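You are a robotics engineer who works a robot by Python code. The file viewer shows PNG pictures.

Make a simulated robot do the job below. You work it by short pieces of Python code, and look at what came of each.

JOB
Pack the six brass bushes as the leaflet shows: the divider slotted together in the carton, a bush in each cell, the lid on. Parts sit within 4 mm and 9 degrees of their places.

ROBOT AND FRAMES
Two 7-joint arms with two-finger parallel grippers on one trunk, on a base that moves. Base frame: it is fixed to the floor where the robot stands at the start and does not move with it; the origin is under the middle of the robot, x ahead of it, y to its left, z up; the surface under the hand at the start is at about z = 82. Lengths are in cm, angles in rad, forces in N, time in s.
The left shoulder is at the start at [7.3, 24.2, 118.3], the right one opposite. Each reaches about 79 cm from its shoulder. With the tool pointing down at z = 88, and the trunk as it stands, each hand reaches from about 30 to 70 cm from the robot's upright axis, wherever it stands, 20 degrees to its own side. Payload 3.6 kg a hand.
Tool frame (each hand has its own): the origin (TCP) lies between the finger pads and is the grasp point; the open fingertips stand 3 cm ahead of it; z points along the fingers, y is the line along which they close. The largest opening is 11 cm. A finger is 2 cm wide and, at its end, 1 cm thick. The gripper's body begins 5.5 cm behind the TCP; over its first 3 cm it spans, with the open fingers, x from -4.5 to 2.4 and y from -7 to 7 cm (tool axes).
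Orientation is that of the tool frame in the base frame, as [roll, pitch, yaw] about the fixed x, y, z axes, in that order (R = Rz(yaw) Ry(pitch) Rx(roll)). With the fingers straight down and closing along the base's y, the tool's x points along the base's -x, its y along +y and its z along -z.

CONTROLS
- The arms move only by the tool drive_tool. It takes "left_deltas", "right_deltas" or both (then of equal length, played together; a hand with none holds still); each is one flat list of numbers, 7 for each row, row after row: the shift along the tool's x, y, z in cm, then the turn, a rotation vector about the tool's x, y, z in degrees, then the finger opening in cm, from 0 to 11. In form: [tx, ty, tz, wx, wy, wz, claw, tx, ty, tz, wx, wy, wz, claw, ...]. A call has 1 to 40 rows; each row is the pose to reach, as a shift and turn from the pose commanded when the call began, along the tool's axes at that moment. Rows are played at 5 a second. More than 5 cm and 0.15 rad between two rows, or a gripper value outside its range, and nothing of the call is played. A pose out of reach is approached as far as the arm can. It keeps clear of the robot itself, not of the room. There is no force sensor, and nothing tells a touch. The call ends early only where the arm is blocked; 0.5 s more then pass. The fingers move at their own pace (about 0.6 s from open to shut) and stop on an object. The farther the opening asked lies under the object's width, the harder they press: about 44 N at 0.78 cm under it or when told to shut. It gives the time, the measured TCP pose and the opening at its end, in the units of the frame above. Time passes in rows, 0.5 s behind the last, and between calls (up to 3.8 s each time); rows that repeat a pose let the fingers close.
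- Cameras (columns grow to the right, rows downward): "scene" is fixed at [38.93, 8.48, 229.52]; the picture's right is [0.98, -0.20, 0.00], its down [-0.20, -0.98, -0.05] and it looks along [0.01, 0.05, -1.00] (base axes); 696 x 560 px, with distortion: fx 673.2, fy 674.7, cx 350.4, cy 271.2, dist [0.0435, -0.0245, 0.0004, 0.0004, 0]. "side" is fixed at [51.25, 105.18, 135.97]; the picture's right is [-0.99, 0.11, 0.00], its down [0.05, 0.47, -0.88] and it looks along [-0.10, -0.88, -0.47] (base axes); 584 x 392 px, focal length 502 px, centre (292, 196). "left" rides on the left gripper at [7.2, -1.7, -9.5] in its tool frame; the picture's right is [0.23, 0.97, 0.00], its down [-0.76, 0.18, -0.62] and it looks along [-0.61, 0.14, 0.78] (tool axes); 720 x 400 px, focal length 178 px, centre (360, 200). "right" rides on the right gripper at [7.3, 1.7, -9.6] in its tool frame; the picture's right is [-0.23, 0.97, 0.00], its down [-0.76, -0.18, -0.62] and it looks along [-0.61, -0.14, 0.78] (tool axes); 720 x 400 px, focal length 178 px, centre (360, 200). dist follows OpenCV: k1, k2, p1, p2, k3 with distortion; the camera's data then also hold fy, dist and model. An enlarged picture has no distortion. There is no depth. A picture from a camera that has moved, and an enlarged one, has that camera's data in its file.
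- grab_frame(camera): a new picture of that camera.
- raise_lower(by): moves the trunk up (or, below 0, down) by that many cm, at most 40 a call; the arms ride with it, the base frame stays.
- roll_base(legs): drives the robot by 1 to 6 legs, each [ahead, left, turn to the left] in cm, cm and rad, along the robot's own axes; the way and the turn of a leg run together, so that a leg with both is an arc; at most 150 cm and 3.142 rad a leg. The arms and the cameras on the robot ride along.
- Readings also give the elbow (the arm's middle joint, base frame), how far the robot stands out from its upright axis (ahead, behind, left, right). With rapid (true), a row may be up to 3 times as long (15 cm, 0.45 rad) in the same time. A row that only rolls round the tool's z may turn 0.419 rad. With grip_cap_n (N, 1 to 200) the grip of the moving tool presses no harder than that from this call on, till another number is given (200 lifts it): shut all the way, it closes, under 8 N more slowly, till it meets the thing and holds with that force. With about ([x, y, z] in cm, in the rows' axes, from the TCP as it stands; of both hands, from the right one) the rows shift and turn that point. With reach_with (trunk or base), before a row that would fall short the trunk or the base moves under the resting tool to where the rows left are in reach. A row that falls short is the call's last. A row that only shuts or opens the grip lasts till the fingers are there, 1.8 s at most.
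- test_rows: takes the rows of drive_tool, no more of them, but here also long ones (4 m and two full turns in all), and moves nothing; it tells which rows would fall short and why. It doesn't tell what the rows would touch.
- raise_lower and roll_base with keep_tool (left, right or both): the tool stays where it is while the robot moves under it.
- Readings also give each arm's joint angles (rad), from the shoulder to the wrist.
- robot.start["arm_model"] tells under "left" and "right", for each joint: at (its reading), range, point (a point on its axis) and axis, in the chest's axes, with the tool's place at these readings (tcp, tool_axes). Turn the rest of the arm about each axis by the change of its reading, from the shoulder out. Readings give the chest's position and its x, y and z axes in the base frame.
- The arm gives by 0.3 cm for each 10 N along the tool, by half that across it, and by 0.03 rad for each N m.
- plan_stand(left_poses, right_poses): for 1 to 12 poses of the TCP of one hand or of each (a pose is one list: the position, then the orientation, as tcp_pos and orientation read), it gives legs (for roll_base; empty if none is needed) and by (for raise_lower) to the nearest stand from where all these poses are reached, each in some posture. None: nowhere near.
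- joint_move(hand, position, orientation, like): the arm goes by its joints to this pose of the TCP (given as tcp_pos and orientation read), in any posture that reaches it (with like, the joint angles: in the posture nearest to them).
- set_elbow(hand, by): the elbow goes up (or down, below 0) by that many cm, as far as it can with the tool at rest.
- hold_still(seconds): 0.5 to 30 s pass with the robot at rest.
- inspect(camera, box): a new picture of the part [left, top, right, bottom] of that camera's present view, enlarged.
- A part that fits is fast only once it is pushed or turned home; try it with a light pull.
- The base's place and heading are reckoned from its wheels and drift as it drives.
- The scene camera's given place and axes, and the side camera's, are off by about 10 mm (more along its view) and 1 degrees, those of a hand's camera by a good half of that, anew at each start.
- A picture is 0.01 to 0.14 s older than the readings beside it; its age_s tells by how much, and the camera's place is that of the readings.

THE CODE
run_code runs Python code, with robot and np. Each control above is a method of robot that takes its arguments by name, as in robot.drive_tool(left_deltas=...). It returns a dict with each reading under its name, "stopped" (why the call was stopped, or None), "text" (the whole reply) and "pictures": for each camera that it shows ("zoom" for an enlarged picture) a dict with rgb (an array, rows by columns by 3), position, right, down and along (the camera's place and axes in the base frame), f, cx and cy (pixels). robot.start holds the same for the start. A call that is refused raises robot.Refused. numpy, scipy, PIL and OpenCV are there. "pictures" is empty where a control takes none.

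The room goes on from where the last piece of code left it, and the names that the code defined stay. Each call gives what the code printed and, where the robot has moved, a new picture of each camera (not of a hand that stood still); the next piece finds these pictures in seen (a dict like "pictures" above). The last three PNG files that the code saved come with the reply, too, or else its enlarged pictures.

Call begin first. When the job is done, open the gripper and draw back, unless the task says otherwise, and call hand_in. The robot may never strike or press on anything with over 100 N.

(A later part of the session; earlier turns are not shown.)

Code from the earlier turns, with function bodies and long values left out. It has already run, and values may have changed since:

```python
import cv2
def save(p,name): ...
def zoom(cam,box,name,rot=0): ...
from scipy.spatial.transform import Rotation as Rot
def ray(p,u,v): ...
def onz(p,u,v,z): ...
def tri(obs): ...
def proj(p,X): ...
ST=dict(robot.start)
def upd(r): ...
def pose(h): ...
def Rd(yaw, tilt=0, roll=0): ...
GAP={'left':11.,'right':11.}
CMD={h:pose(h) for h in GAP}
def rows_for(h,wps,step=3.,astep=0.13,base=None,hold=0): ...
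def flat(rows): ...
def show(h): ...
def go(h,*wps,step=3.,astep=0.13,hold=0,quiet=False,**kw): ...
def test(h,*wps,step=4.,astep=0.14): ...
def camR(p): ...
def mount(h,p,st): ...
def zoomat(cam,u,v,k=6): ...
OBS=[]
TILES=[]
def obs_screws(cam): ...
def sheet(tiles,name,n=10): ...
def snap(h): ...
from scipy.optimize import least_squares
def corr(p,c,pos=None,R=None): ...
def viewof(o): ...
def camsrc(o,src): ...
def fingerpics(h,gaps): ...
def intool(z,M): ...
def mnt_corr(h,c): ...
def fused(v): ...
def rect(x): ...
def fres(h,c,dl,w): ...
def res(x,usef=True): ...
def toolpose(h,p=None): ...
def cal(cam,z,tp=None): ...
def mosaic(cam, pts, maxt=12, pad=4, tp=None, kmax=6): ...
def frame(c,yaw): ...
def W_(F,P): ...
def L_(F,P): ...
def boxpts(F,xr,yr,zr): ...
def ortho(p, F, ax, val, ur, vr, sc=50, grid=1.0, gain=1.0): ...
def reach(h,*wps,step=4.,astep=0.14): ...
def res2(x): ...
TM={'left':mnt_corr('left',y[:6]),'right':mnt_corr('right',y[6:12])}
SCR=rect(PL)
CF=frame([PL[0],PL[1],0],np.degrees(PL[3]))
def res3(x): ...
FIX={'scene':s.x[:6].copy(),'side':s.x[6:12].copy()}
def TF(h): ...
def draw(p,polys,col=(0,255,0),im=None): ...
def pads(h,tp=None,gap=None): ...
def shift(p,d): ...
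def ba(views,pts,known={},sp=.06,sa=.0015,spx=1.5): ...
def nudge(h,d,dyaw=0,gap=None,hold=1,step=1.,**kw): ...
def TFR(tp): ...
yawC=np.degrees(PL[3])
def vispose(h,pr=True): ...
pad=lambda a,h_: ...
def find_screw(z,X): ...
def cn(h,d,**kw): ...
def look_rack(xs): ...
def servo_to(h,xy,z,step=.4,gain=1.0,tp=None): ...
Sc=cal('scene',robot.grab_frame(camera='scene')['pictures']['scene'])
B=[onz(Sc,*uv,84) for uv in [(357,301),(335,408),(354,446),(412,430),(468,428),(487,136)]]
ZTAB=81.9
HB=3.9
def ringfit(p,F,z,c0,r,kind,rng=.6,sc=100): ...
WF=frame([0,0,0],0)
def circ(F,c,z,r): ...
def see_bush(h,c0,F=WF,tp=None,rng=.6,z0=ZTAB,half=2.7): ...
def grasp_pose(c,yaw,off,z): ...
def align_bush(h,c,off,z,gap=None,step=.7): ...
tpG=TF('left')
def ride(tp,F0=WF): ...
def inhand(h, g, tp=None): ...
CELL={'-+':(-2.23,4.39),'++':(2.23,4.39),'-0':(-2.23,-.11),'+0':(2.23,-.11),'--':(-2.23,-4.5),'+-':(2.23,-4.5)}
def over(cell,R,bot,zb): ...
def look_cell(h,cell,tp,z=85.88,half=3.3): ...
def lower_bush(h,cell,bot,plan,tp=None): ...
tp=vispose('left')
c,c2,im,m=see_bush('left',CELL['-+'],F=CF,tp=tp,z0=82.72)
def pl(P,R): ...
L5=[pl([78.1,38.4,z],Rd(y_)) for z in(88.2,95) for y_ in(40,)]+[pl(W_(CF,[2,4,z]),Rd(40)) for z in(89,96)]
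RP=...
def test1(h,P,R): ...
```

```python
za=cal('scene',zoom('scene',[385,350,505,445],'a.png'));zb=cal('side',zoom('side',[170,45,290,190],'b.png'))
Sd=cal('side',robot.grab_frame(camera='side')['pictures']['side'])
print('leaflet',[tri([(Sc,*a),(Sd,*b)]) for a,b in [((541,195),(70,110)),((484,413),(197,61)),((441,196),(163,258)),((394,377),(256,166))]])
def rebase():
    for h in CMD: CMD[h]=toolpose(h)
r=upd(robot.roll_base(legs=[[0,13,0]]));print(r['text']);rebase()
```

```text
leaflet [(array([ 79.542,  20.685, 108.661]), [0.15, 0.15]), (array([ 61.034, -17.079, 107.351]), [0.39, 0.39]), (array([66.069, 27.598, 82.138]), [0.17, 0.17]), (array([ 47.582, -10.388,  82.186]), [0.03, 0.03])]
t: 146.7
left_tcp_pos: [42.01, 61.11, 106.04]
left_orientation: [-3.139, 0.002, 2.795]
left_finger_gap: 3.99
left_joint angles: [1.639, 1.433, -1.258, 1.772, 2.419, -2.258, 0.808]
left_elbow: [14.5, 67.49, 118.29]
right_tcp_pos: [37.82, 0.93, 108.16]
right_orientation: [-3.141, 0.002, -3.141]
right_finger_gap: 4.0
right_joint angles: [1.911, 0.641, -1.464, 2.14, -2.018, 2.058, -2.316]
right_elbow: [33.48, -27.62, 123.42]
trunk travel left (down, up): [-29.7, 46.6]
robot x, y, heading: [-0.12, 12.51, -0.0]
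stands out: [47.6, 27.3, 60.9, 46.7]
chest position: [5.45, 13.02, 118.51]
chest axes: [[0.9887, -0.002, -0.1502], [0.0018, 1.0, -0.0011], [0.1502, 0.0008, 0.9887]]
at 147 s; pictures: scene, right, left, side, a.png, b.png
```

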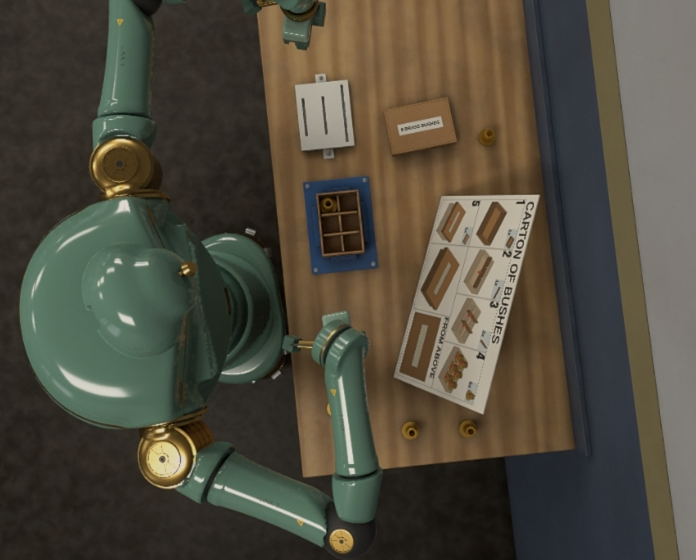

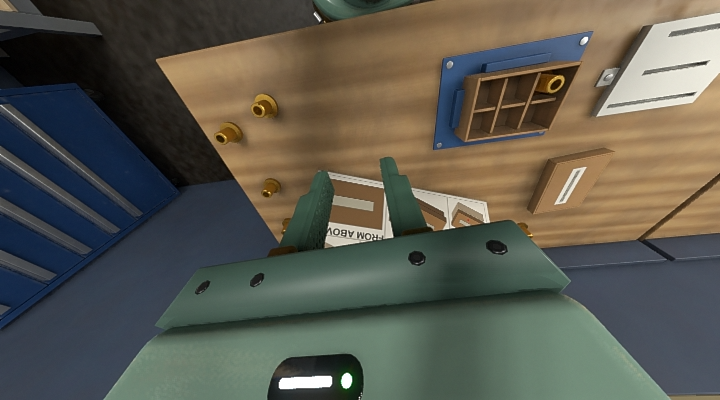

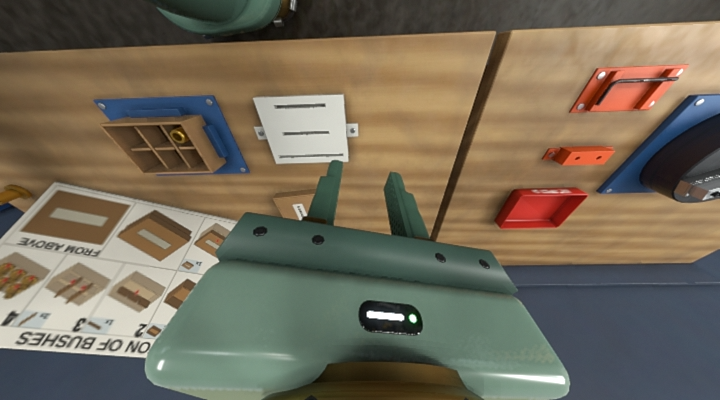

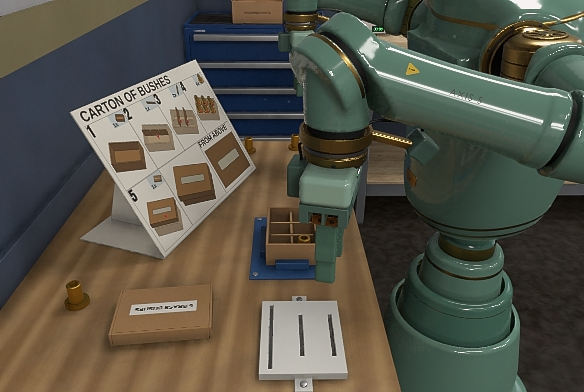

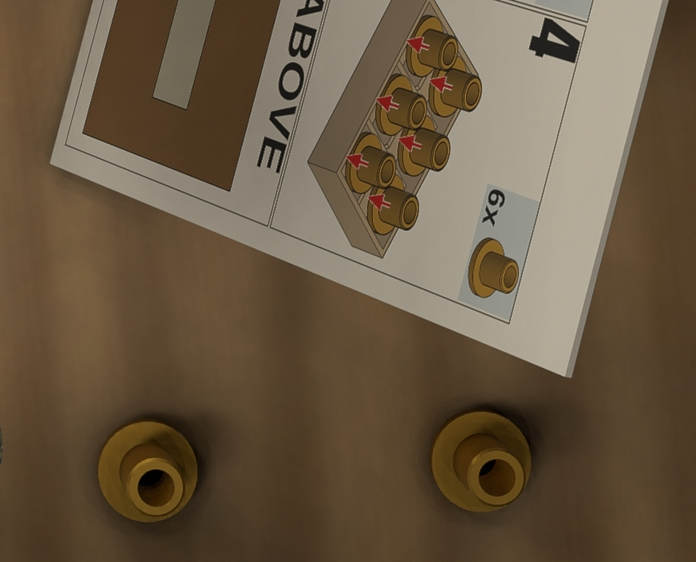

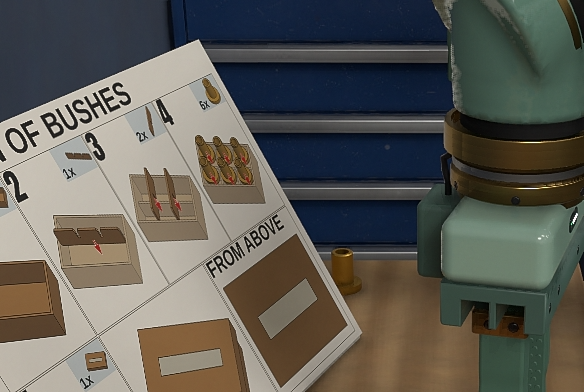

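```python
CF0=CF;SCR0=SCR.copy();DR=[np.zeros(3),np.eye(3)];B0=[b.copy() for b in B];yawC0=yawC
def cal(cam,z,tp=None):
    if cam in FIX:
        q=corr(z,FIX[cam]);return intool(q,(DR[0]+DR[1]@q['position'],DR[1]@camR(q)))
    t,R=toolpose(cam,z) if tp is None else tp
    return intool(z,(t+R@TM[cam][0],R@TM[cam][1]))
LOC=[]
def loc_view(h):
    n0=len(OBS);got=obs_screws(h);LOC.append((h,toolpose(h),OBS[n0:]));del OBS[n0:];del TILES[n0:];print(got,end=' ')
def loc_solve():
    global CF,SCR,yawC,B
    c=CF0[0]
    def T(x):
        R=Rot.from_euler('z',x[3]).as_matrix();return c+x[:3]-R@c,R
    def f(x):
        t0,R0=T(x);P=SCR0@R0.T+t0;out=[[x[2]/.1]]
        for i,(h,(t,R),oo) in enumerate(LOC):
            d=x[4+6*i:10+6*i];out.append(d/np.array([.06]*3+[.0012]*3));tp=(t+d[:3],Rot.from_rotvec(d[3:]).as_matrix()@R)
            out+=[(proj(cal(h,o[2],tp),P[o[1]])[0]-o[3])/.8 for o in oo]
        return np.concatenate(out)
    s=least_squares(f,np.zeros(4+6*len(LOC)),loss='soft_l1');x=s.x;DR[0],DR[1]=T(x)
    CF=(DR[0]+DR[1]@CF0[0],DR[1]@CF0[1]);CF[0][2]=0;SCR=SCR0@DR[1].T+DR[0];SCR[:,2]=SCR0[:,2];yawC=yawC0+np.degrees(x[3]);B=[DR[0]+DR[1]@b for b in B0]
    print('drift',x[:3],np.degrees(x[3]),'max res',np.abs(s.fun).max())
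go('right',(W_(CF,[2,-4,98]),Rd(yawC),9),hold=1);loc_view('right');loc_solve()
go('right',(W_(CF,[3,0,95]),Rd(yawC)),hold=1);loc_view('right')
go('right',(W_(CF,[1,-3,96]),Rd(yawC-45)),hold=1);loc_view('right')
go('right',(W_(CF,[2,0,96]),Rd(yawC+30)),hold=1);loc_view('right');loc_solve()
tp=vispose('right');m=mosaic('right',boxpts(CF,(-5,5),(-7,7),(82.7,87)),tp=tp)
save(np.hstack([ortho(m,CF,'z',z,(-5,5),(-7.5,7.5),sc=70,grid=.5,gain=1.3) for z in(85.88,86.8)]),'a.png')
```

```text
right t 149.0 tcp [43.84 21.05 97.88] err [-0.021 -0.202 -0.12 ] rot err deg [0.096 0.049 0.179] gap 9.02 q [1.712, -0.031, -1.597, 1.456, -2.171, 1.869, -2.168]
[] drift [0. 0. 0.] 0.0 max res 0.0
right t 150.0 tcp [45.28 25.01 94.92] err [ 0.076 -0.14  -0.08 ] rot err deg [0.096 0.049 0.179] gap 9.02 q [1.662, -0.178, -1.635, 1.222, -2.173, 1.81, -2.224]
[] right t 151.9 tcp [42.96 22.21 95.86] err [ 0.009 -0.125 -0.14 ] rot err deg [-0.036 -0.224 -0.084] gap 9.02 q [1.595, -0.065, -1.524, 1.445, -2.349, 1.965, -1.408]
[] right t 154.7 tcp [44.33 25.02 95.93] err [ 0.123 -0.217 -0.07 ] rot err deg [-0.014  0.246 -0.189] gap 9.02 q [1.717, -0.178, -1.674, 1.26, -2.091, 1.775, -2.693]
[] drift [0. 0. 0.] 0.0 max res 0.0
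vis [] shift [0. 0. 0.] res [] | tcp in carton [ 2.101 -0.164 95.886] rot vs cmd [ 0.007  0.238 -0.14 ] cmd [ 2.  0. 96.]
at 155 s; pictures: scene, right, side, a.png
```

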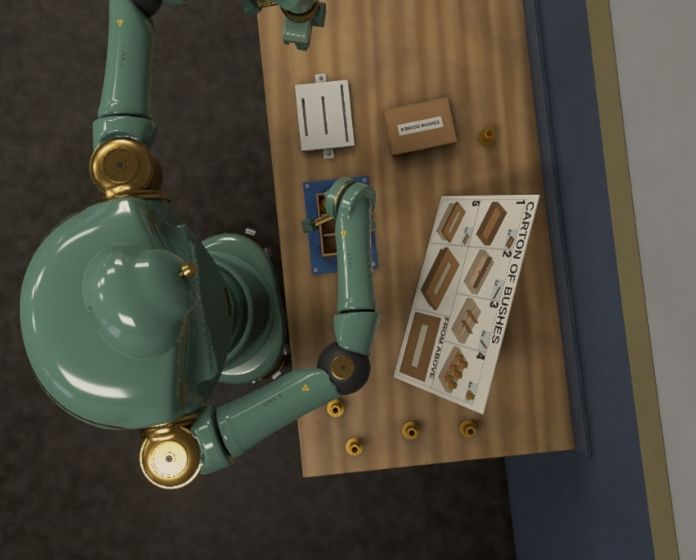

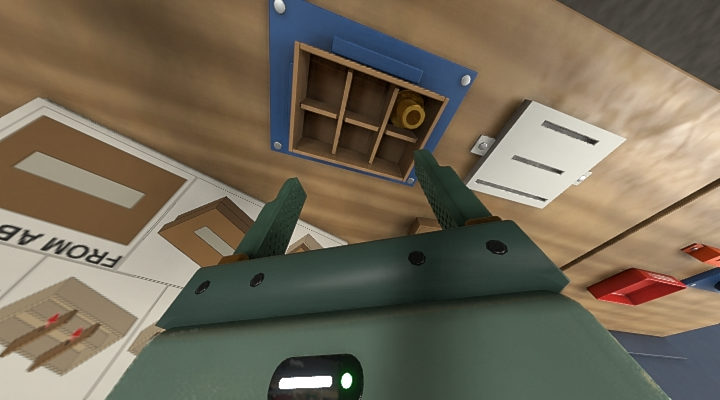

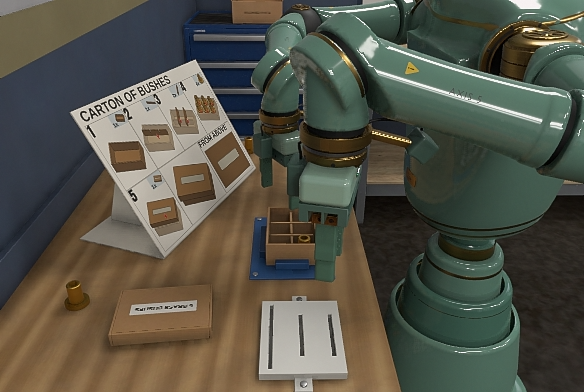

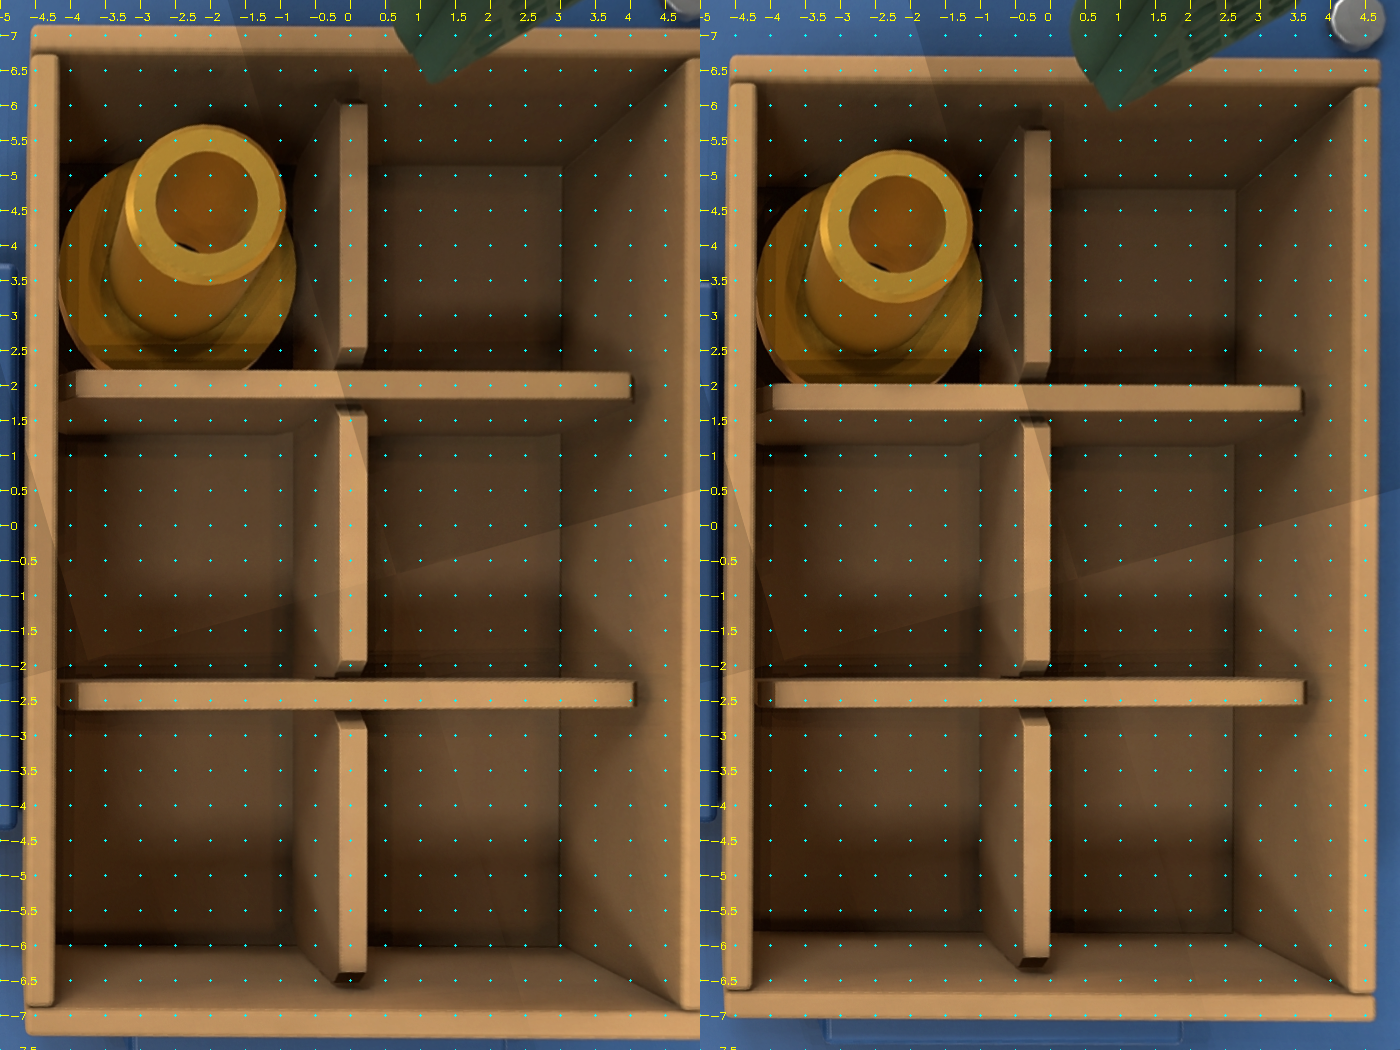

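```python
RS=0.47
def find_screw(z,X,dbg=False):
    im=z['rgb'].astype(np.float32);im=cv2.GaussianBlur(im,(0,0),1.0)
    blue=((im[...,2]-im[...,0])/(im[...,2]+im[...,0]+10))
    m=(blue<0.2).astype(np.uint8)
    n,lab,stt,cen=cv2.connectedComponentsWithStats(m,connectivity=4)
    uv=proj(z,X)[0];th=np.linspace(0,2*np.pi,24,endpoint=False)
    ring=np.vstack([X+np.c_[RS*np.cos(th),RS*np.sin(th),0*th+dz] for dz in(-.05,.05)]);A=cv2.contourArea(cv2.convexHull(proj(z,ring).astype(np.float32)))
    best=None;H,W=m.shape
    for i in range(1,n):
        x,y,w,h,a=stt[i]
        if dbg: print('  blob',stt[i],round(a/A,2))
        if x==0 or y==0 or x+w>=W or y+h>=H or a<0.6*A or a>1.6*A: continue
        cs,_=cv2.findContours((lab==i).astype(np.uint8),cv2.RETR_EXTERNAL,cv2.CHAIN_APPROX_NONE)
        hull=cv2.convexHull(cs[0]);M=cv2.moments(hull);c=np.array([M['m10'],M['m01']])/M['m00']
        e=np.linalg.norm(c-uv)
        if best is None or e<best[0]: best=(e,c,hull)
    return best
def obs_screws(cam,dbg=False):
    p=robot.grab_frame(camera=cam)['pictures'][cam];tp=toolpose(cam,p);p=cal(cam,p,tp);H,W=p['rgb'].shape[:2];out=[]
    for i,X in enumerate(SCR):
        u,v=proj(p,X)[0]
        if not(5<u<W-5 and 5<v<H-5) or (X-p['position'])@p['along']<0: continue
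        z=zoomat(cam,u,v);b=find_screw(cal(cam,z,tp),X,dbg)
        if b is None: continue
        TILES.append(None);OBS.append((cam,i,{k:v for k,v in z.items() if k!='rgb'},b[1]));out.append(i)
    return out
print(obs_screws('right',True))
```

```text
blob [     0      0    720    400 276961] 272.05
  blob [ 335  185   42   35 1129] 1.11
  blob [     0      0    720    400 175622] 116.7
  blob [  422     0   298   313 80289] 53.35
  blob [ 334  178   49   46 1676] 1.11
  blob [     0      0    293    400 116170] 24.01
  blob [ 315    0   75   87 5126] 1.06
  blob [  492     0   228    95 11083] 2.29
  blob [  431   243   289   157 32706] 6.76
  blob [656 279   2   4   5] 0.0
  blob [    64      0    656    400 160884] 58.42
  blob [ 327  167   61   67 2990] 1.09
  blob [    0   205   260   195 35990] 13.07
[0, 1, 3]
at 155 s; pictures: 898_zoom.png, 899_zoom.png, 900_zoom.png
```

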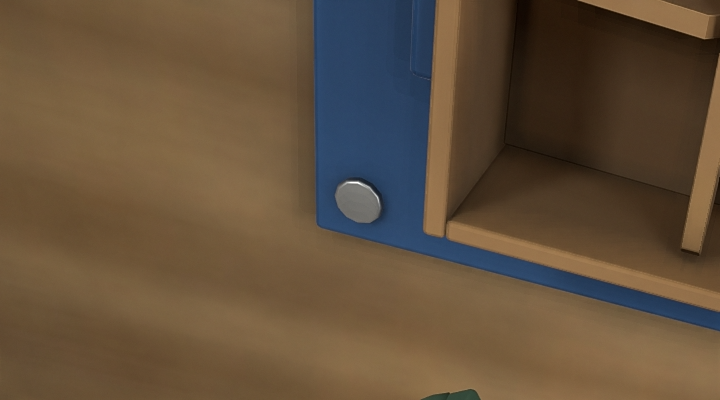

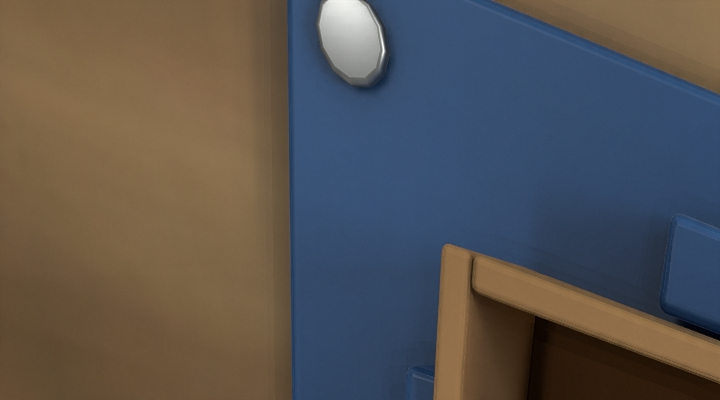

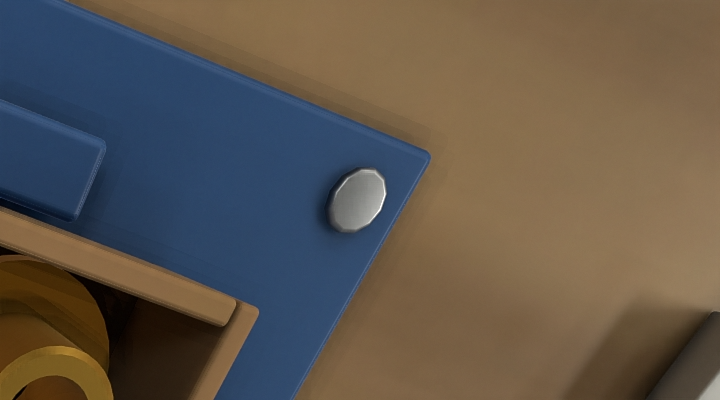

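```python
RS=0.495
LOC.clear();loc_view('right')
go('right',(W_(CF,[1,-3,96]),Rd(yawC-45)),hold=1,quiet=True);loc_view('right')
go('right',(W_(CF,[2.2,-2.2,96]),Rd(yawC),1.6),hold=1,quiet=True);loc_view('right')
go('right',(W_(CF,[2.2,-2.1,91]),Rd(yawC)),step=1.5,hold=1,quiet=True);loc_view('right');loc_solve()
tp=vispose('right')
tp=servo_to('right',[2.2,-2.22],88.2,step=.7,tp=tp)
m=mosaic('right',boxpts(CF,(-5,5),(-7,7),(82.7,87)),tp=tp)
save(ortho(m,CF,'z',85.88,(-5,5),(-7.5,7.5),sc=70,grid=.5,gain=1.3),'a.png')
```

```text
[0, 1, 3] [0, 2] [0, 1, 2] [2] drift [-0.003 -0.129  0.034] -0.007217800398468328 max res 1.0826736555282563
vis [2] shift [ 0.027  0.032 -0.019] res [ 0.1 -0. ] | tcp in carton [ 2.312 -2.037 90.952] rot vs cmd [-0.126  0.084  0.068] cmd [ 2.192 -1.971 91.   ]
right t 161.6 tcp [44.22 22.88 88.08] err [ 0.122 -0.074 -0.12 ] rot err deg [-0.086  0.065  0.064] gap 1.61 q [1.532, -0.113, -1.696, 1.297, -2.248, 1.71, -2.145]
vis [2] shift [-0.061 -0.021  0.02 ] res [-0.1 -0. ] | tcp in carton [ 2.214 -2.246 88.133] rot vs cmd [-0.133  0.085  0.047] cmd [ 2.081 -2.155 88.2  ]
at 162 s; pictures: scene, right, side, a.png
```

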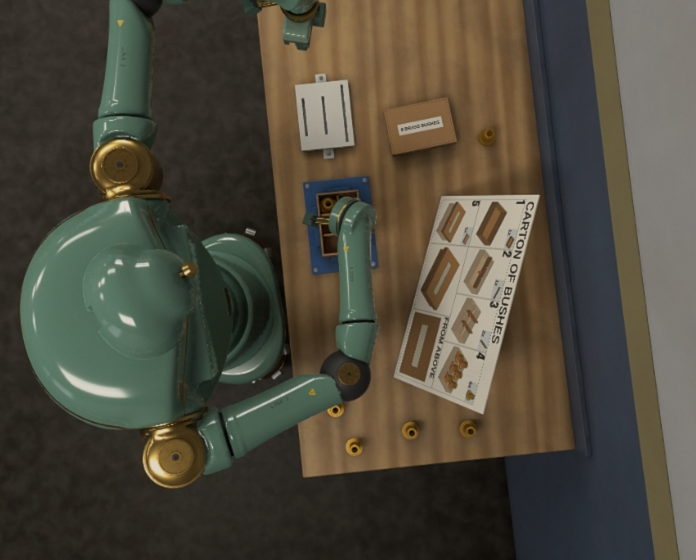

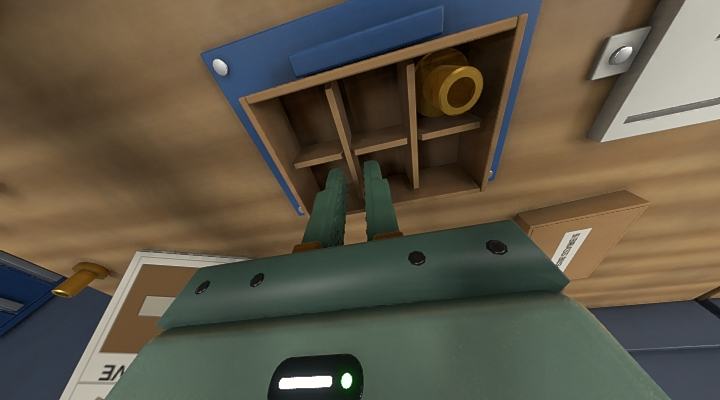

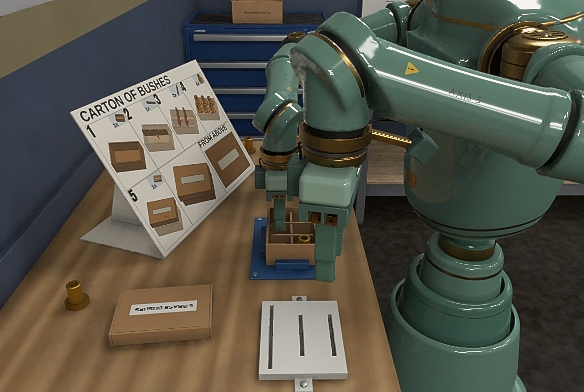

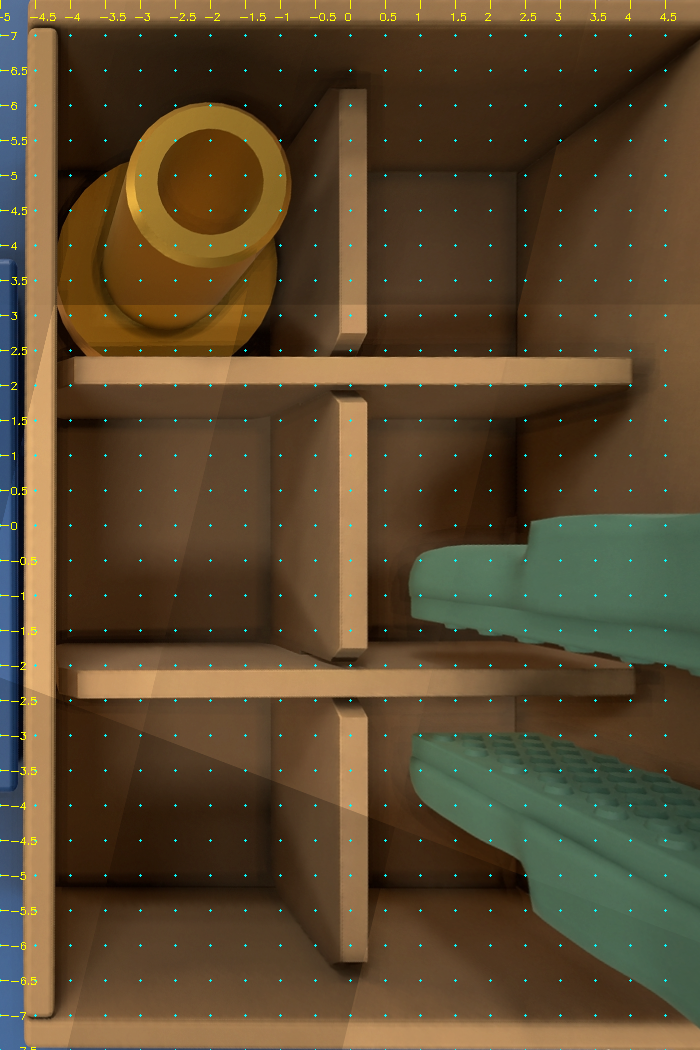

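```python
ZD=85.9
def divfit(h,tp,cell=None):
    m=mosaic(h,boxpts(CF,(-4.5,4.5),(-6.5,6.5),(ZD,)),tp=tp);sc=100
    im=cv2.GaussianBlur(ortho(m,CF,'z',ZD,(-4.5,4.5),(-6.5,6.5),sc=sc,grid=0).astype(np.float32),(0,0),1.)
    R_,G_,B_=im[...,0],im[...,1],im[...,2];ok=(R_>G_*1.08)&(B_>R_*.33)&(R_>10);ok=cv2.erode(ok.astype(np.uint8),np.ones((9,9),np.uint8))>0;v=np.log(G_+10)
    xs=np.arange(im.shape[1])/sc-4.5;ys=6.5-np.arange(im.shape[0])/sc
    def band(v,ok,coord,c0):
        g=np.zeros_like(v);g[:,2:-2]=np.clip(v[:,4:]-v[:,:-4],-.25,.25);g=(g*ok).sum(0)
        i=np.where(np.abs(coord-c0)<.3)[0];s=g[i-20]-g[i+20];j=np.argmax(s);lo,hi=max(j-3,0),j+4;w=np.maximum(s[lo:hi]-.6*s[j],0)
        return float((coord[i][lo:hi]*w).sum()/w.sum()),float(s[j])
    rows=(np.abs(ys)<1.6)|((np.abs(ys)>2.85)&(np.abs(ys)<6));cols=np.abs(xs)<3.8
    x0,s0=band(v[rows],ok[rows],xs,0);y1,s1=band(v[:,cols].T,ok[:,cols].T,ys,-2.25);y2,s2=band(v[:,cols].T,ok[:,cols].T,ys,2.2)
    d=np.array([x0,((y1+2.225)*s1+(y2-2.225)*s2)/(s1+s2)])
    print('   divider x %.3f y %.3f %.3f  (s %.0f %.0f %.0f)'%(x0,y1,y2,s0,s1,s2));return d
print(divfit('right',tp))
cn('right',[0,0,7],step=1.2,quiet=True)
def hover_bush(h,b,yaw,off,via=()):
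    P,R=grasp_pose(b[:2],yaw,off,90.5)
    wps=list(via)+[(P+[0,0,4.5],R,4.0),(P,None,None,1.5)]
    assert reach(h,*wps,(P-[0,0,2.3],))
    go(h,*wps,hold=1)
    c,c2,im,m=see_bush(h,b[:2],rng=.9);save(im,'a.png');return c
c=hover_bush('right',B[1],yawC-20,0,via=[([38,5,96],)])
```

```text
divider x 0.032 y -2.255 2.212  (s 370 255 200)
[ 0.032 -0.022]
right t 167.7 tcp [ 33.46 -14.44  90.55] err [0.021 0.038 0.05 ] rot err deg [ 0.083 -0.039 -0.268] gap 3.99 q [1.536, 1.222, -1.719, 2.386, -2.36, 1.674, -2.018]
bore [ 33.409 -14.658] r 0.700 s 0.83 flange [ 33.409 -14.663] r 1.920 s 0.95 in tool [-0.095 -0.2    4.701] [-0.096 -0.208  7.941]
at 168 s; pictures: scene, right, side, a.png
```

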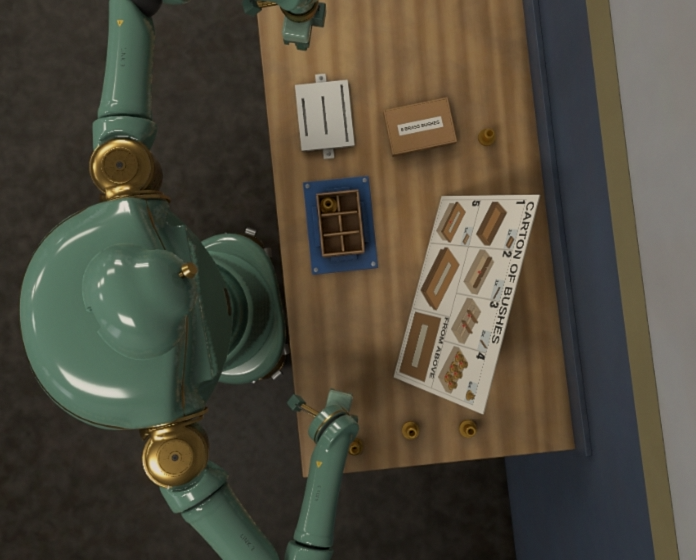

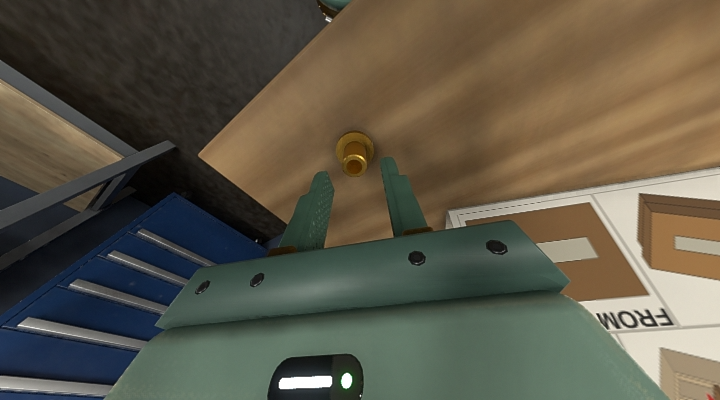

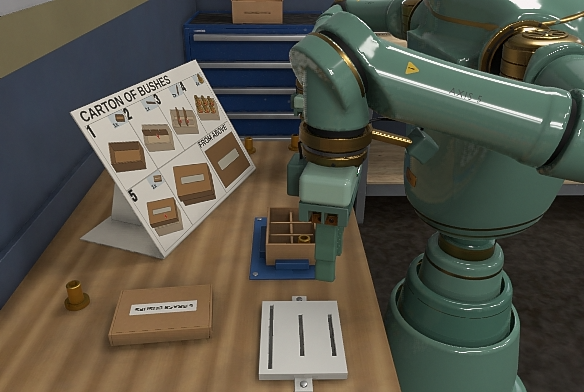

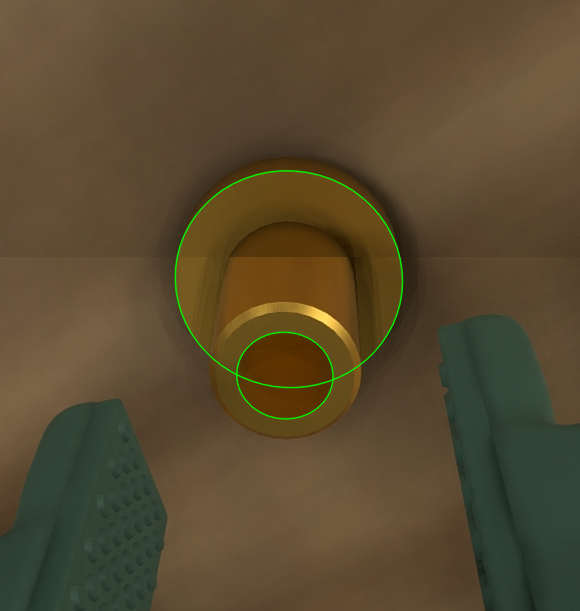

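```python
RFL=1.912
def bush_in_tool(h,c,F=WF,tp=None):
    tp=TF(h) if tp is None else tp
    m=mosaic(h,boxpts(F,(c[0]-2.7,c[0]+2.7),(c[1]-2.7,c[1]+2.7),(ZTAB,ZTAB+4.2)),tp=tp)
    c1,r,s=ringfit(m,F,ZTAB+HB,c,.695,'bore',.5);c2,r2,s2=ringfit(m,F,ZTAB+.66,c1,RFL,'fl',.06);cam=TM[h][0]
    a=L_(tp,W_(F,[*c1,ZTAB+HB]));b=L_(tp,W_(F,[*c2,ZTAB+.66]));k=1+.6*(RFL/r2-1);b=cam+(b-cam)*k
    a=cam+(a-cam)*(b[2]-(HB-.66)-cam[2])/(a[2]-cam[2]);bot=b+(b-a)*.66/(HB-.66)
    print('   top',a,'bottom',bot,'r %.3f %.3f s %.2f %.2f'%(r,r2,s,s2))
    return c1,a,bot,draw(m,[circ(F,c1,ZTAB+HB,r),circ(F,c2,ZTAB+.66,r2)])
def row_imgs(ims,name):
    h_=max(i.shape[0] for i in ims);save(np.hstack([pad(i,h_) for i in ims]),name)
def pick_bush(h,c,off):
    global tpG
    for it in range(3):
        tp=TF(h);c,a,bot,im0=bush_in_tool(h,c,tp=tp);d=np.array([a[0]-off,a[1],bot[2]-6.3])
        if it and np.abs(d).max()<.09: break
        nudge(h,tp[1]@d,gap=3.0,step=.7,quiet=True)
    nudge(h,[0,0,0],gap=0,hold=3,grip_cap_n=25)
    tpG=TF(h);c,a,bot,im1=bush_in_tool(h,c,tp=tpG)
    nudge(h,[0,0,.6],step=.3,quiet=True);tp=TF(h)
    c,a2,bot2,im2=bush_in_tool(h,c,F=ride(tp),tp=tp);row_imgs([im0,im1,im2],'a.png')
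    assert np.abs(a2-a).max()<.15 and 2.0<ST[h+'_finger_gap']<2.2
    return c,a2,(bot+bot2)/2
CELL0={a+b:np.array([x_,y_]) for a,x_ in(('-',-2.23),('+',2.23)) for b,y_ in(('-',-4.46),('0',0),('+',4.46))}
def carry(h,cell,yaw,c,top,bot,via=()):
    CELL[cell]=CELL0[cell]+[0,-.04];R=Rd(yawC+yaw);p0=CMD[h][0];P=over(cell,R,bot,87.25)
    wps=[([p0[0],p0[1],96],None,None,1.5)]+list(via)+[(P+[0,0,2],R,None,2.2),(P,None,None,.7)]
    assert reach(h,*wps,(P-[0,0,4.7],))
    go(h,*wps,hold=1);tp=vispose(h);CELL[cell]=CELL0[cell]+divfit(h,tp)
    m=mosaic(h,boxpts(tp,(-2.5,3.5),(-3,3),(2,6.5)),tp=tp);F=(W_(tp,top),tp[1]@np.diag([-1.,1,-1]))
    print('bore moved in hand by',ringfit(m,F,0,(0,0),.695,'bore',.4)[:2],'bottom',L_(CF,W_(tp,bot)),'cell',CELL[cell])
    save(np.hstack([look_cell(h,cell,tp,z=ZD),look_cell(h,cell,tp,z=L_(CF,W_(tp,bot))[2]+.66)]),'b.png');return tp
c,top,bot=pick_bush('right',c,0)
tp=carry('right','-0',0,c,top,bot,via=[([38,5,96],None,None,2.2)])
```

```text
top [-0.072 -0.19   4.648] bottom [-0.075 -0.203  8.548] r 0.705 1.922 s 0.83 0.94
   top [0.079 0.066 2.35 ] bottom [0.06  0.059 6.25 ] r 0.700 1.922 s 0.82 0.77
right t 170.2 tcp [ 33.4  -14.78  88.22] err [-0.025 -0.101 -0.032] rot err deg [ 0.055  0.037 -0.268] gap 2.01 q [1.482, 1.213, -1.742, 2.353, -2.398, 1.618, -2.002]
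   top [ 0.136 -0.013  2.371] bottom [ 0.108 -0.03   6.271] r 0.695 1.927 s 0.67 0.71
   top [ 0.125 -0.012  2.394] bottom [ 0.106 -0.031  6.294] r 0.695 1.922 s 0.61 0.66
right t 177.2 tcp [40.18 25.38 93.42] err [ 0.084 -0.076 -0.113] rot err deg [ 0.247 -0.194  0.072] gap 2.01 q [1.616, -0.161, -1.644, 1.414, -2.232, 1.805, -2.039]
vis [0, 2, 3] shift [ 0.028 -0.018 -0.071] res [-0.1 -0.1  0.1 -0.3 -0.1  0.3] | tcp in carton [-2.036 -0.061 93.386] rot vs cmd [ 0.242 -0.197 -0.007] cmd [-2.123 -0.009 93.533]
   divider x -0.009 y -2.289 2.120  (s 136 162 41)
bore moved in hand by (array([ 0.005, -0.015]), np.float64(0.7)) bottom [-2.124 -0.064 87.103] cell [-2.239 -0.072]
at 177 s; pictures: scene, right, side, a.png, b.png
```

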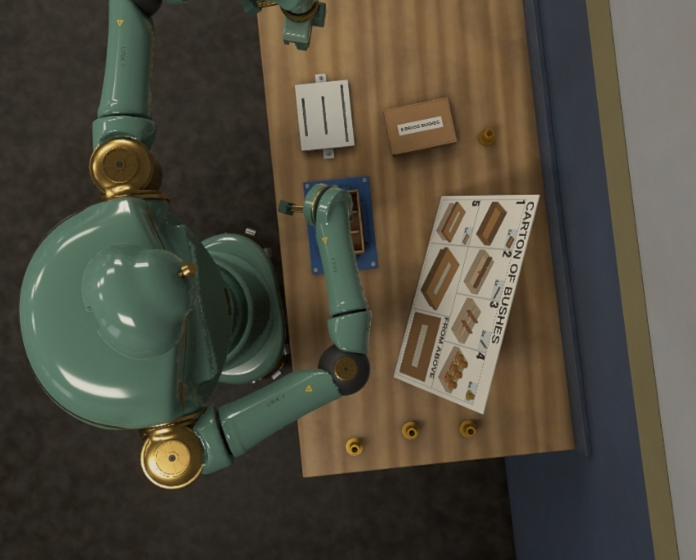

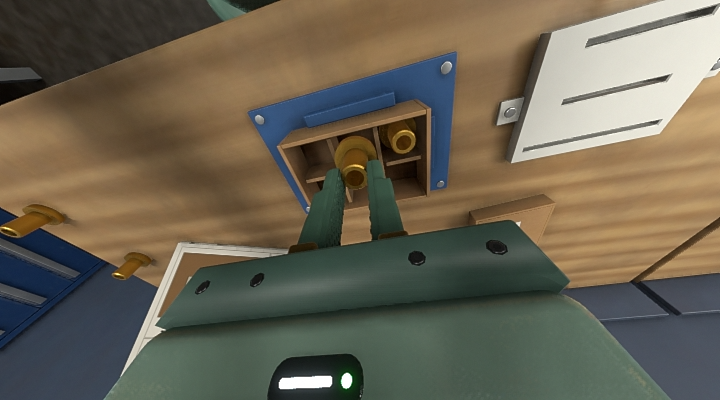

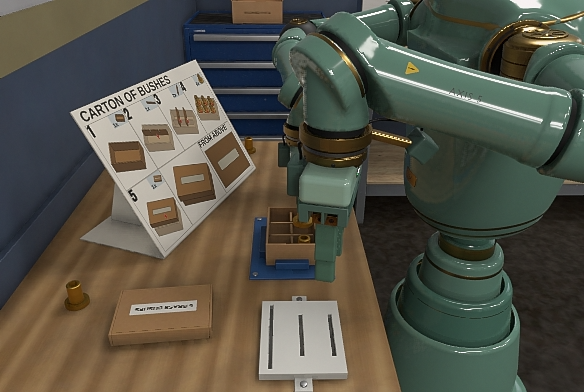

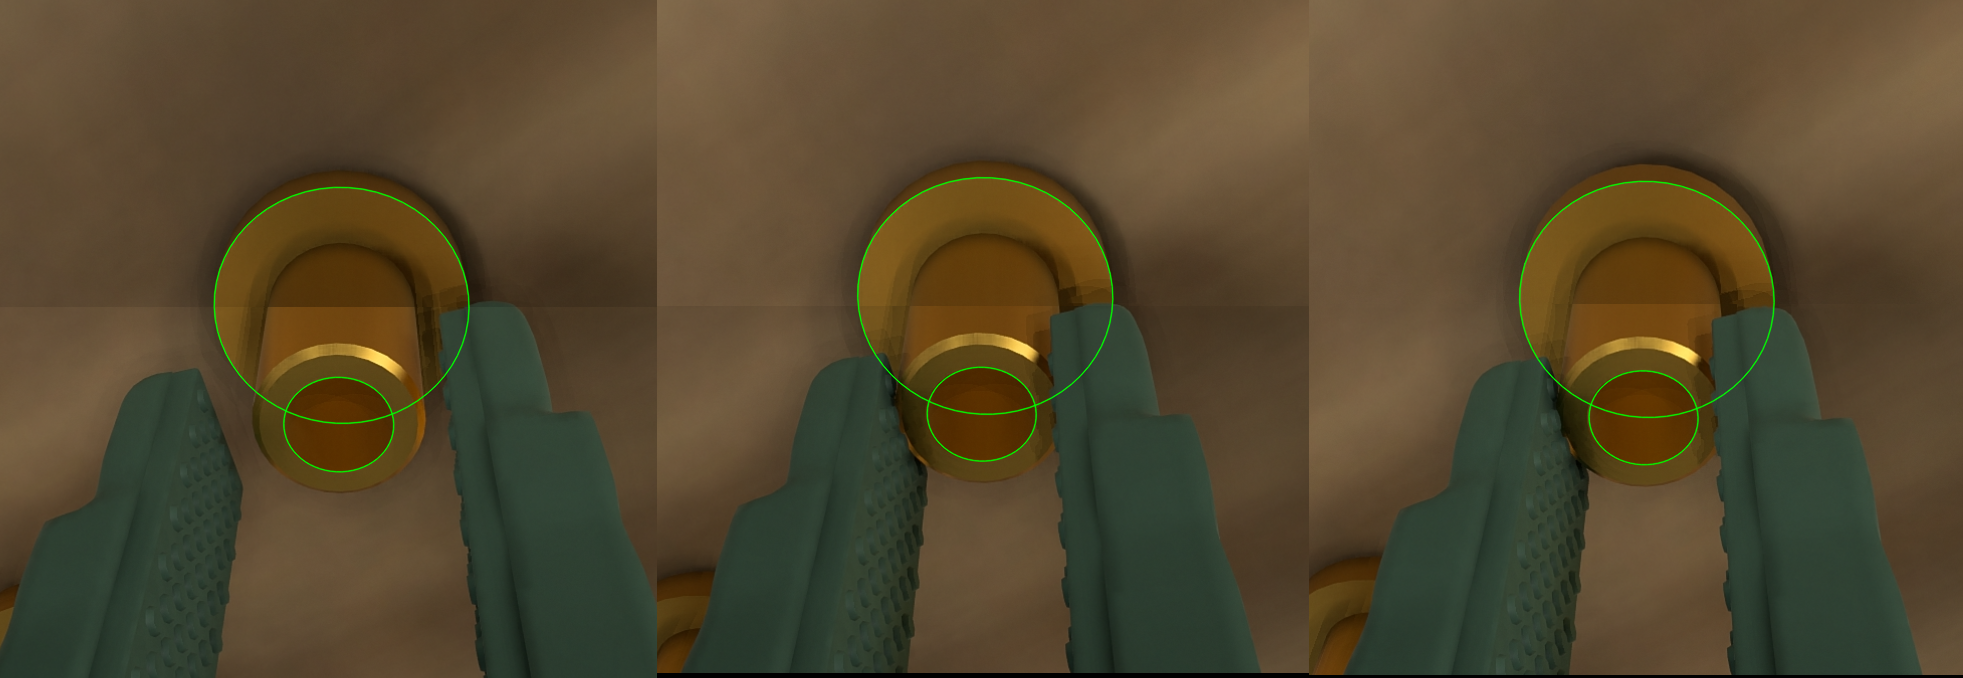

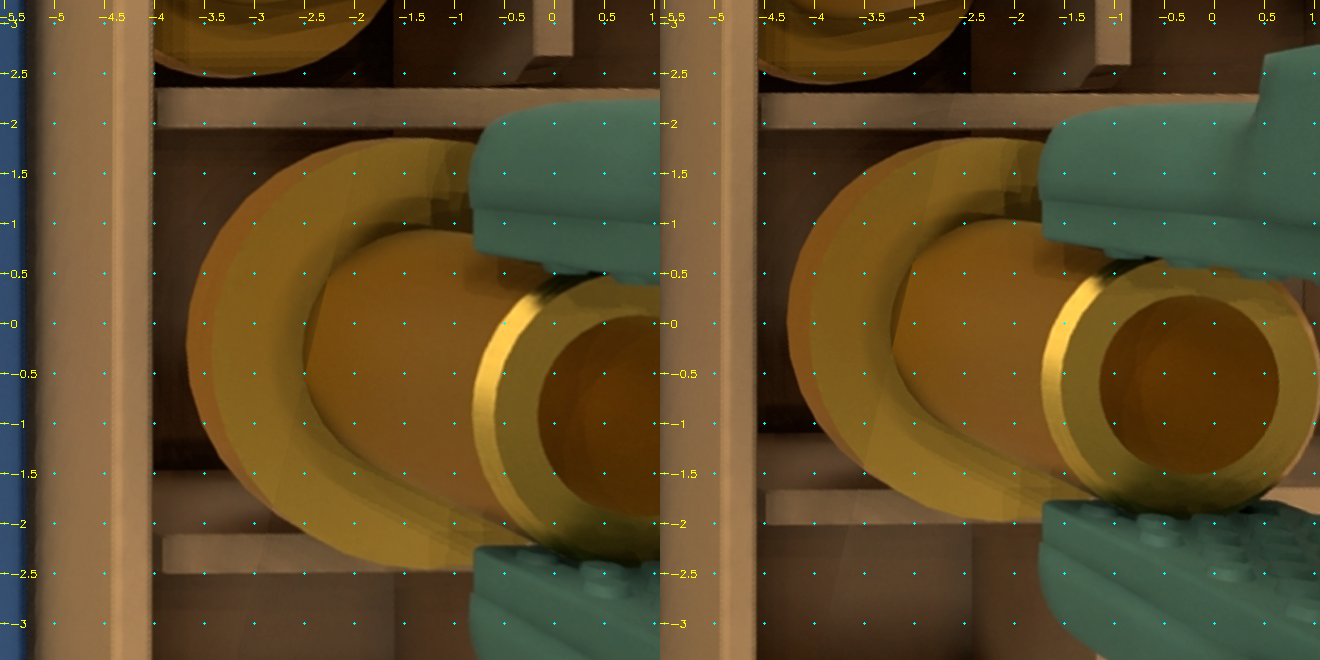

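```python
def seat(h,cell,bot,tp):
    tp=lower_bush(h,cell,bot,[(87.05,1,.3)],tp)
    for k in range(2):
        if np.abs(L_(CF,W_(tp,bot))[:2]-CELL[cell]).max()>.06: tp=lower_bush(h,cell,bot,[(87.05-.04*(k+1),.7,.3)],tp)
    tp=lower_bush(h,cell,bot,[(86.2,.5,.3)],tp);CELL[cell]=(CELL[cell]+CELL0[cell]+divfit(h,tp))/2
    for k in range(2):
        if np.abs(L_(CF,W_(tp,bot))[:2]-CELL[cell]).max()>.06: tp=lower_bush(h,cell,bot,[(86.2-.05*(k+1),.7,.3)],tp)
    tp=lower_bush(h,cell,bot,[(85.45,.3,.2)],tp)
    return tp
def slip(h,top,tp):
    m=mosaic(h,boxpts(tp,(-2.5,3.5),(-3,3),(2,6.5)),tp=tp);F=(W_(tp,top),tp[1]@np.diag([-1.,1,-1]));d=ringfit(m,F,0,(0,0),.695,'bore',.4)[0];print('bore moved in hand by',d);return np.abs(d).max(),m['rgb']
def finish(h,cell,top,bot,tp):
    s,im=slip(h,top,tp);save(im,'a.png')
    if s>.06 or L_(CF,W_(tp,bot))[2]>85.65: print('not going on');return tp
    tp=lower_bush(h,cell,bot,[(83.8,.3,.4),(83.05,.3,.25),(82.65,0,.15)],tp)
    s,im2=slip(h,top,tp);row_imgs([im,im2],'a.png');return tp
tp=seat('right','-0',bot,tp);tp=finish('right','-0',top,bot,tp)
```

```text
aim z 87.05 bottom [-2.265 -0.016 86.988] off [-0.025  0.056] gap 2.01
aim z 86.20 bottom [-2.258 -0.113 86.047] off [-0.019 -0.041] gap 2.01
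   divider x -0.011 y -2.292 2.111  (s 138 147 43)
aim z 85.45 bottom [-2.227 -0.093 85.247] off [ 0.014 -0.018] gap 2.01
bore moved in hand by [ 0.005 -0.015]
aim z 83.80 bottom [-2.23  -0.108 83.647] off [ 0.01  -0.033] gap 2.01
aim z 83.05 bottom [-2.207 -0.104 82.938] off [ 0.033 -0.029] gap 2.01
aim z 82.65 bottom [-2.268 -0.038 82.747] off [-0.028  0.036] gap 2.01
bore moved in hand by [ 0.005 -0.01 ]
at 184 s; pictures: scene, right, side, a.png
```

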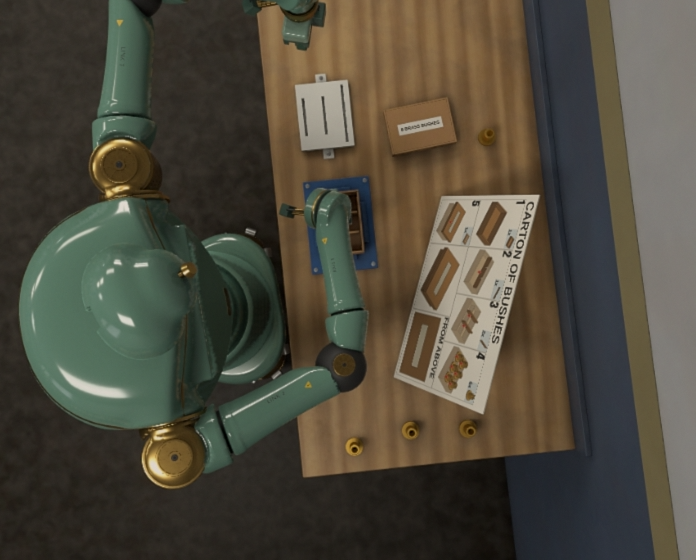

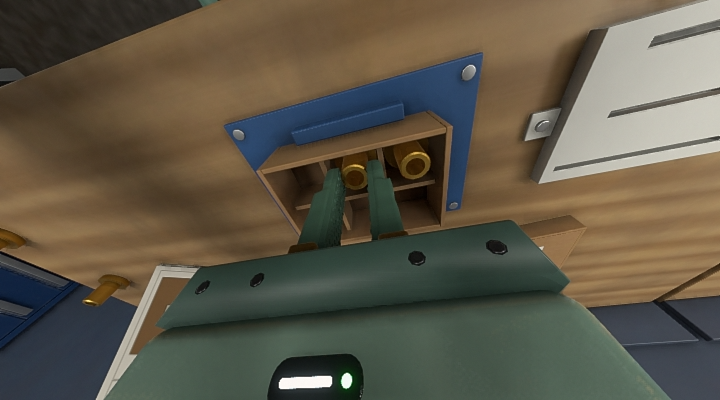

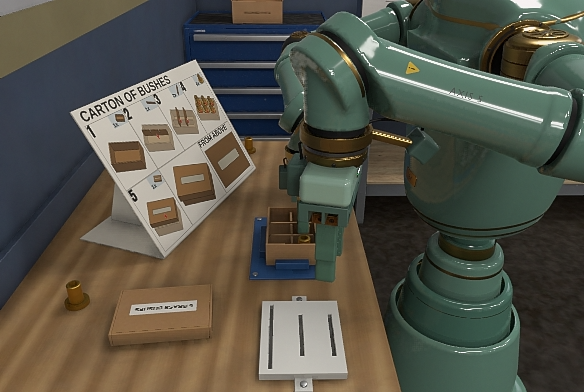

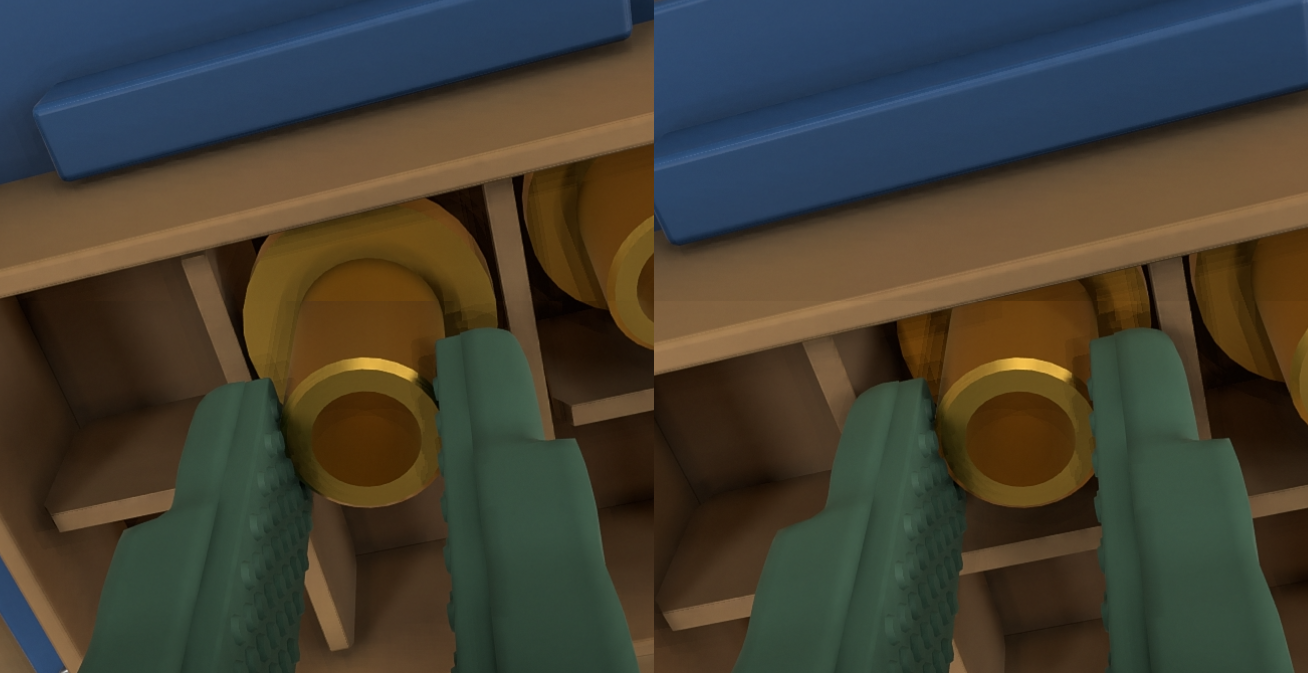

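```python
def release(h,cell):
    cn(h,[0,0,.12],gap=2.55,hold=2,quiet=True);cn(h,[0,0,6.5],step=1.0,quiet=True)
    tp=vispose(h,False);m=mosaic(h,boxpts(CF,(-5,5),(-7,7),(82.7,87)),tp=tp)
    print('seated bore',ringfit(m,CF,86.62,CELL[cell],.695,'bore',.5));save(ortho(m,CF,'z',86.62,(-5,5),(-7.5,7.5),sc=50,grid=1,gain=1.3),'c.png')
release('right','-0')
c=hover_bush('right',B[2],yawC-30,-.63,via=[([38,5,96],)])
c,top,bot=pick_bush('right',c,-.63)
tp=carry('right','+-',-45,c,top,bot,via=[([38,5,96],None,None,2.2)])
```

```text
seated bore (array([-2.295, -0.065]), np.float64(0.7), np.float64(0.986958862571075))
right t 191.1 tcp [ 35.51 -22.93  90.35] err [ 0.026  0.048 -0.15 ] rot err deg [0.122 0.334 0.163] gap 4.0 q [1.564, 1.419, -1.726, 2.224, -2.253, 1.6, -2.182]
bore [ 35.88 -23.6 ] r 0.695 s 1.16 flange [ 35.885 -23.605] r 1.910 s 0.83 in tool [-0.707 -0.335  4.548] [-0.73  -0.334  7.788]
   top [-0.707 -0.335  4.548] bottom [-0.738 -0.339  8.448] r 0.695 1.912 s 1.17 0.81
   top [-0.678  0.008  2.424] bottom [-0.681 -0.003  6.324] r 0.695 1.907 s 1.27 0.64
right t 193.7 tcp [ 35.5  -23.22  88.14] err [ 0.154  0.072 -0.212] rot err deg [ 0.085  0.081 -0.009] gap 1.99 q [1.515, 1.412, -1.747, 2.201, -2.276, 1.531, -2.154]
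   top [-0.606 -0.018  2.426] bottom [-0.635 -0.024  6.326] r 0.695 1.917 s 1.00 0.49
   top [-0.652 -0.03   2.497] bottom [-0.647 -0.033  6.397] r 0.695 1.902 s 1.22 0.45
Traceback (most recent call last):
  File "code56", line 8, in <module>
    c,top,bot=pick_bush('right',c,-.63)
              ~~~~~~~~~^^^^^^^^^^^^^^^^
  File "code54", line 23, in pick_bush
    assert np.abs(a2-a).max()<.15 and 2.0<ST[h+'_finger_gap']<2.2
           ^^^^^^^^^^^^^^^^^^^^^^^^^^^^^^^^^^^^^^^^^^^^^^^^^^^^^^
AssertionError
at 194 s; pictures: scene, right, side, c.png, a.png
```

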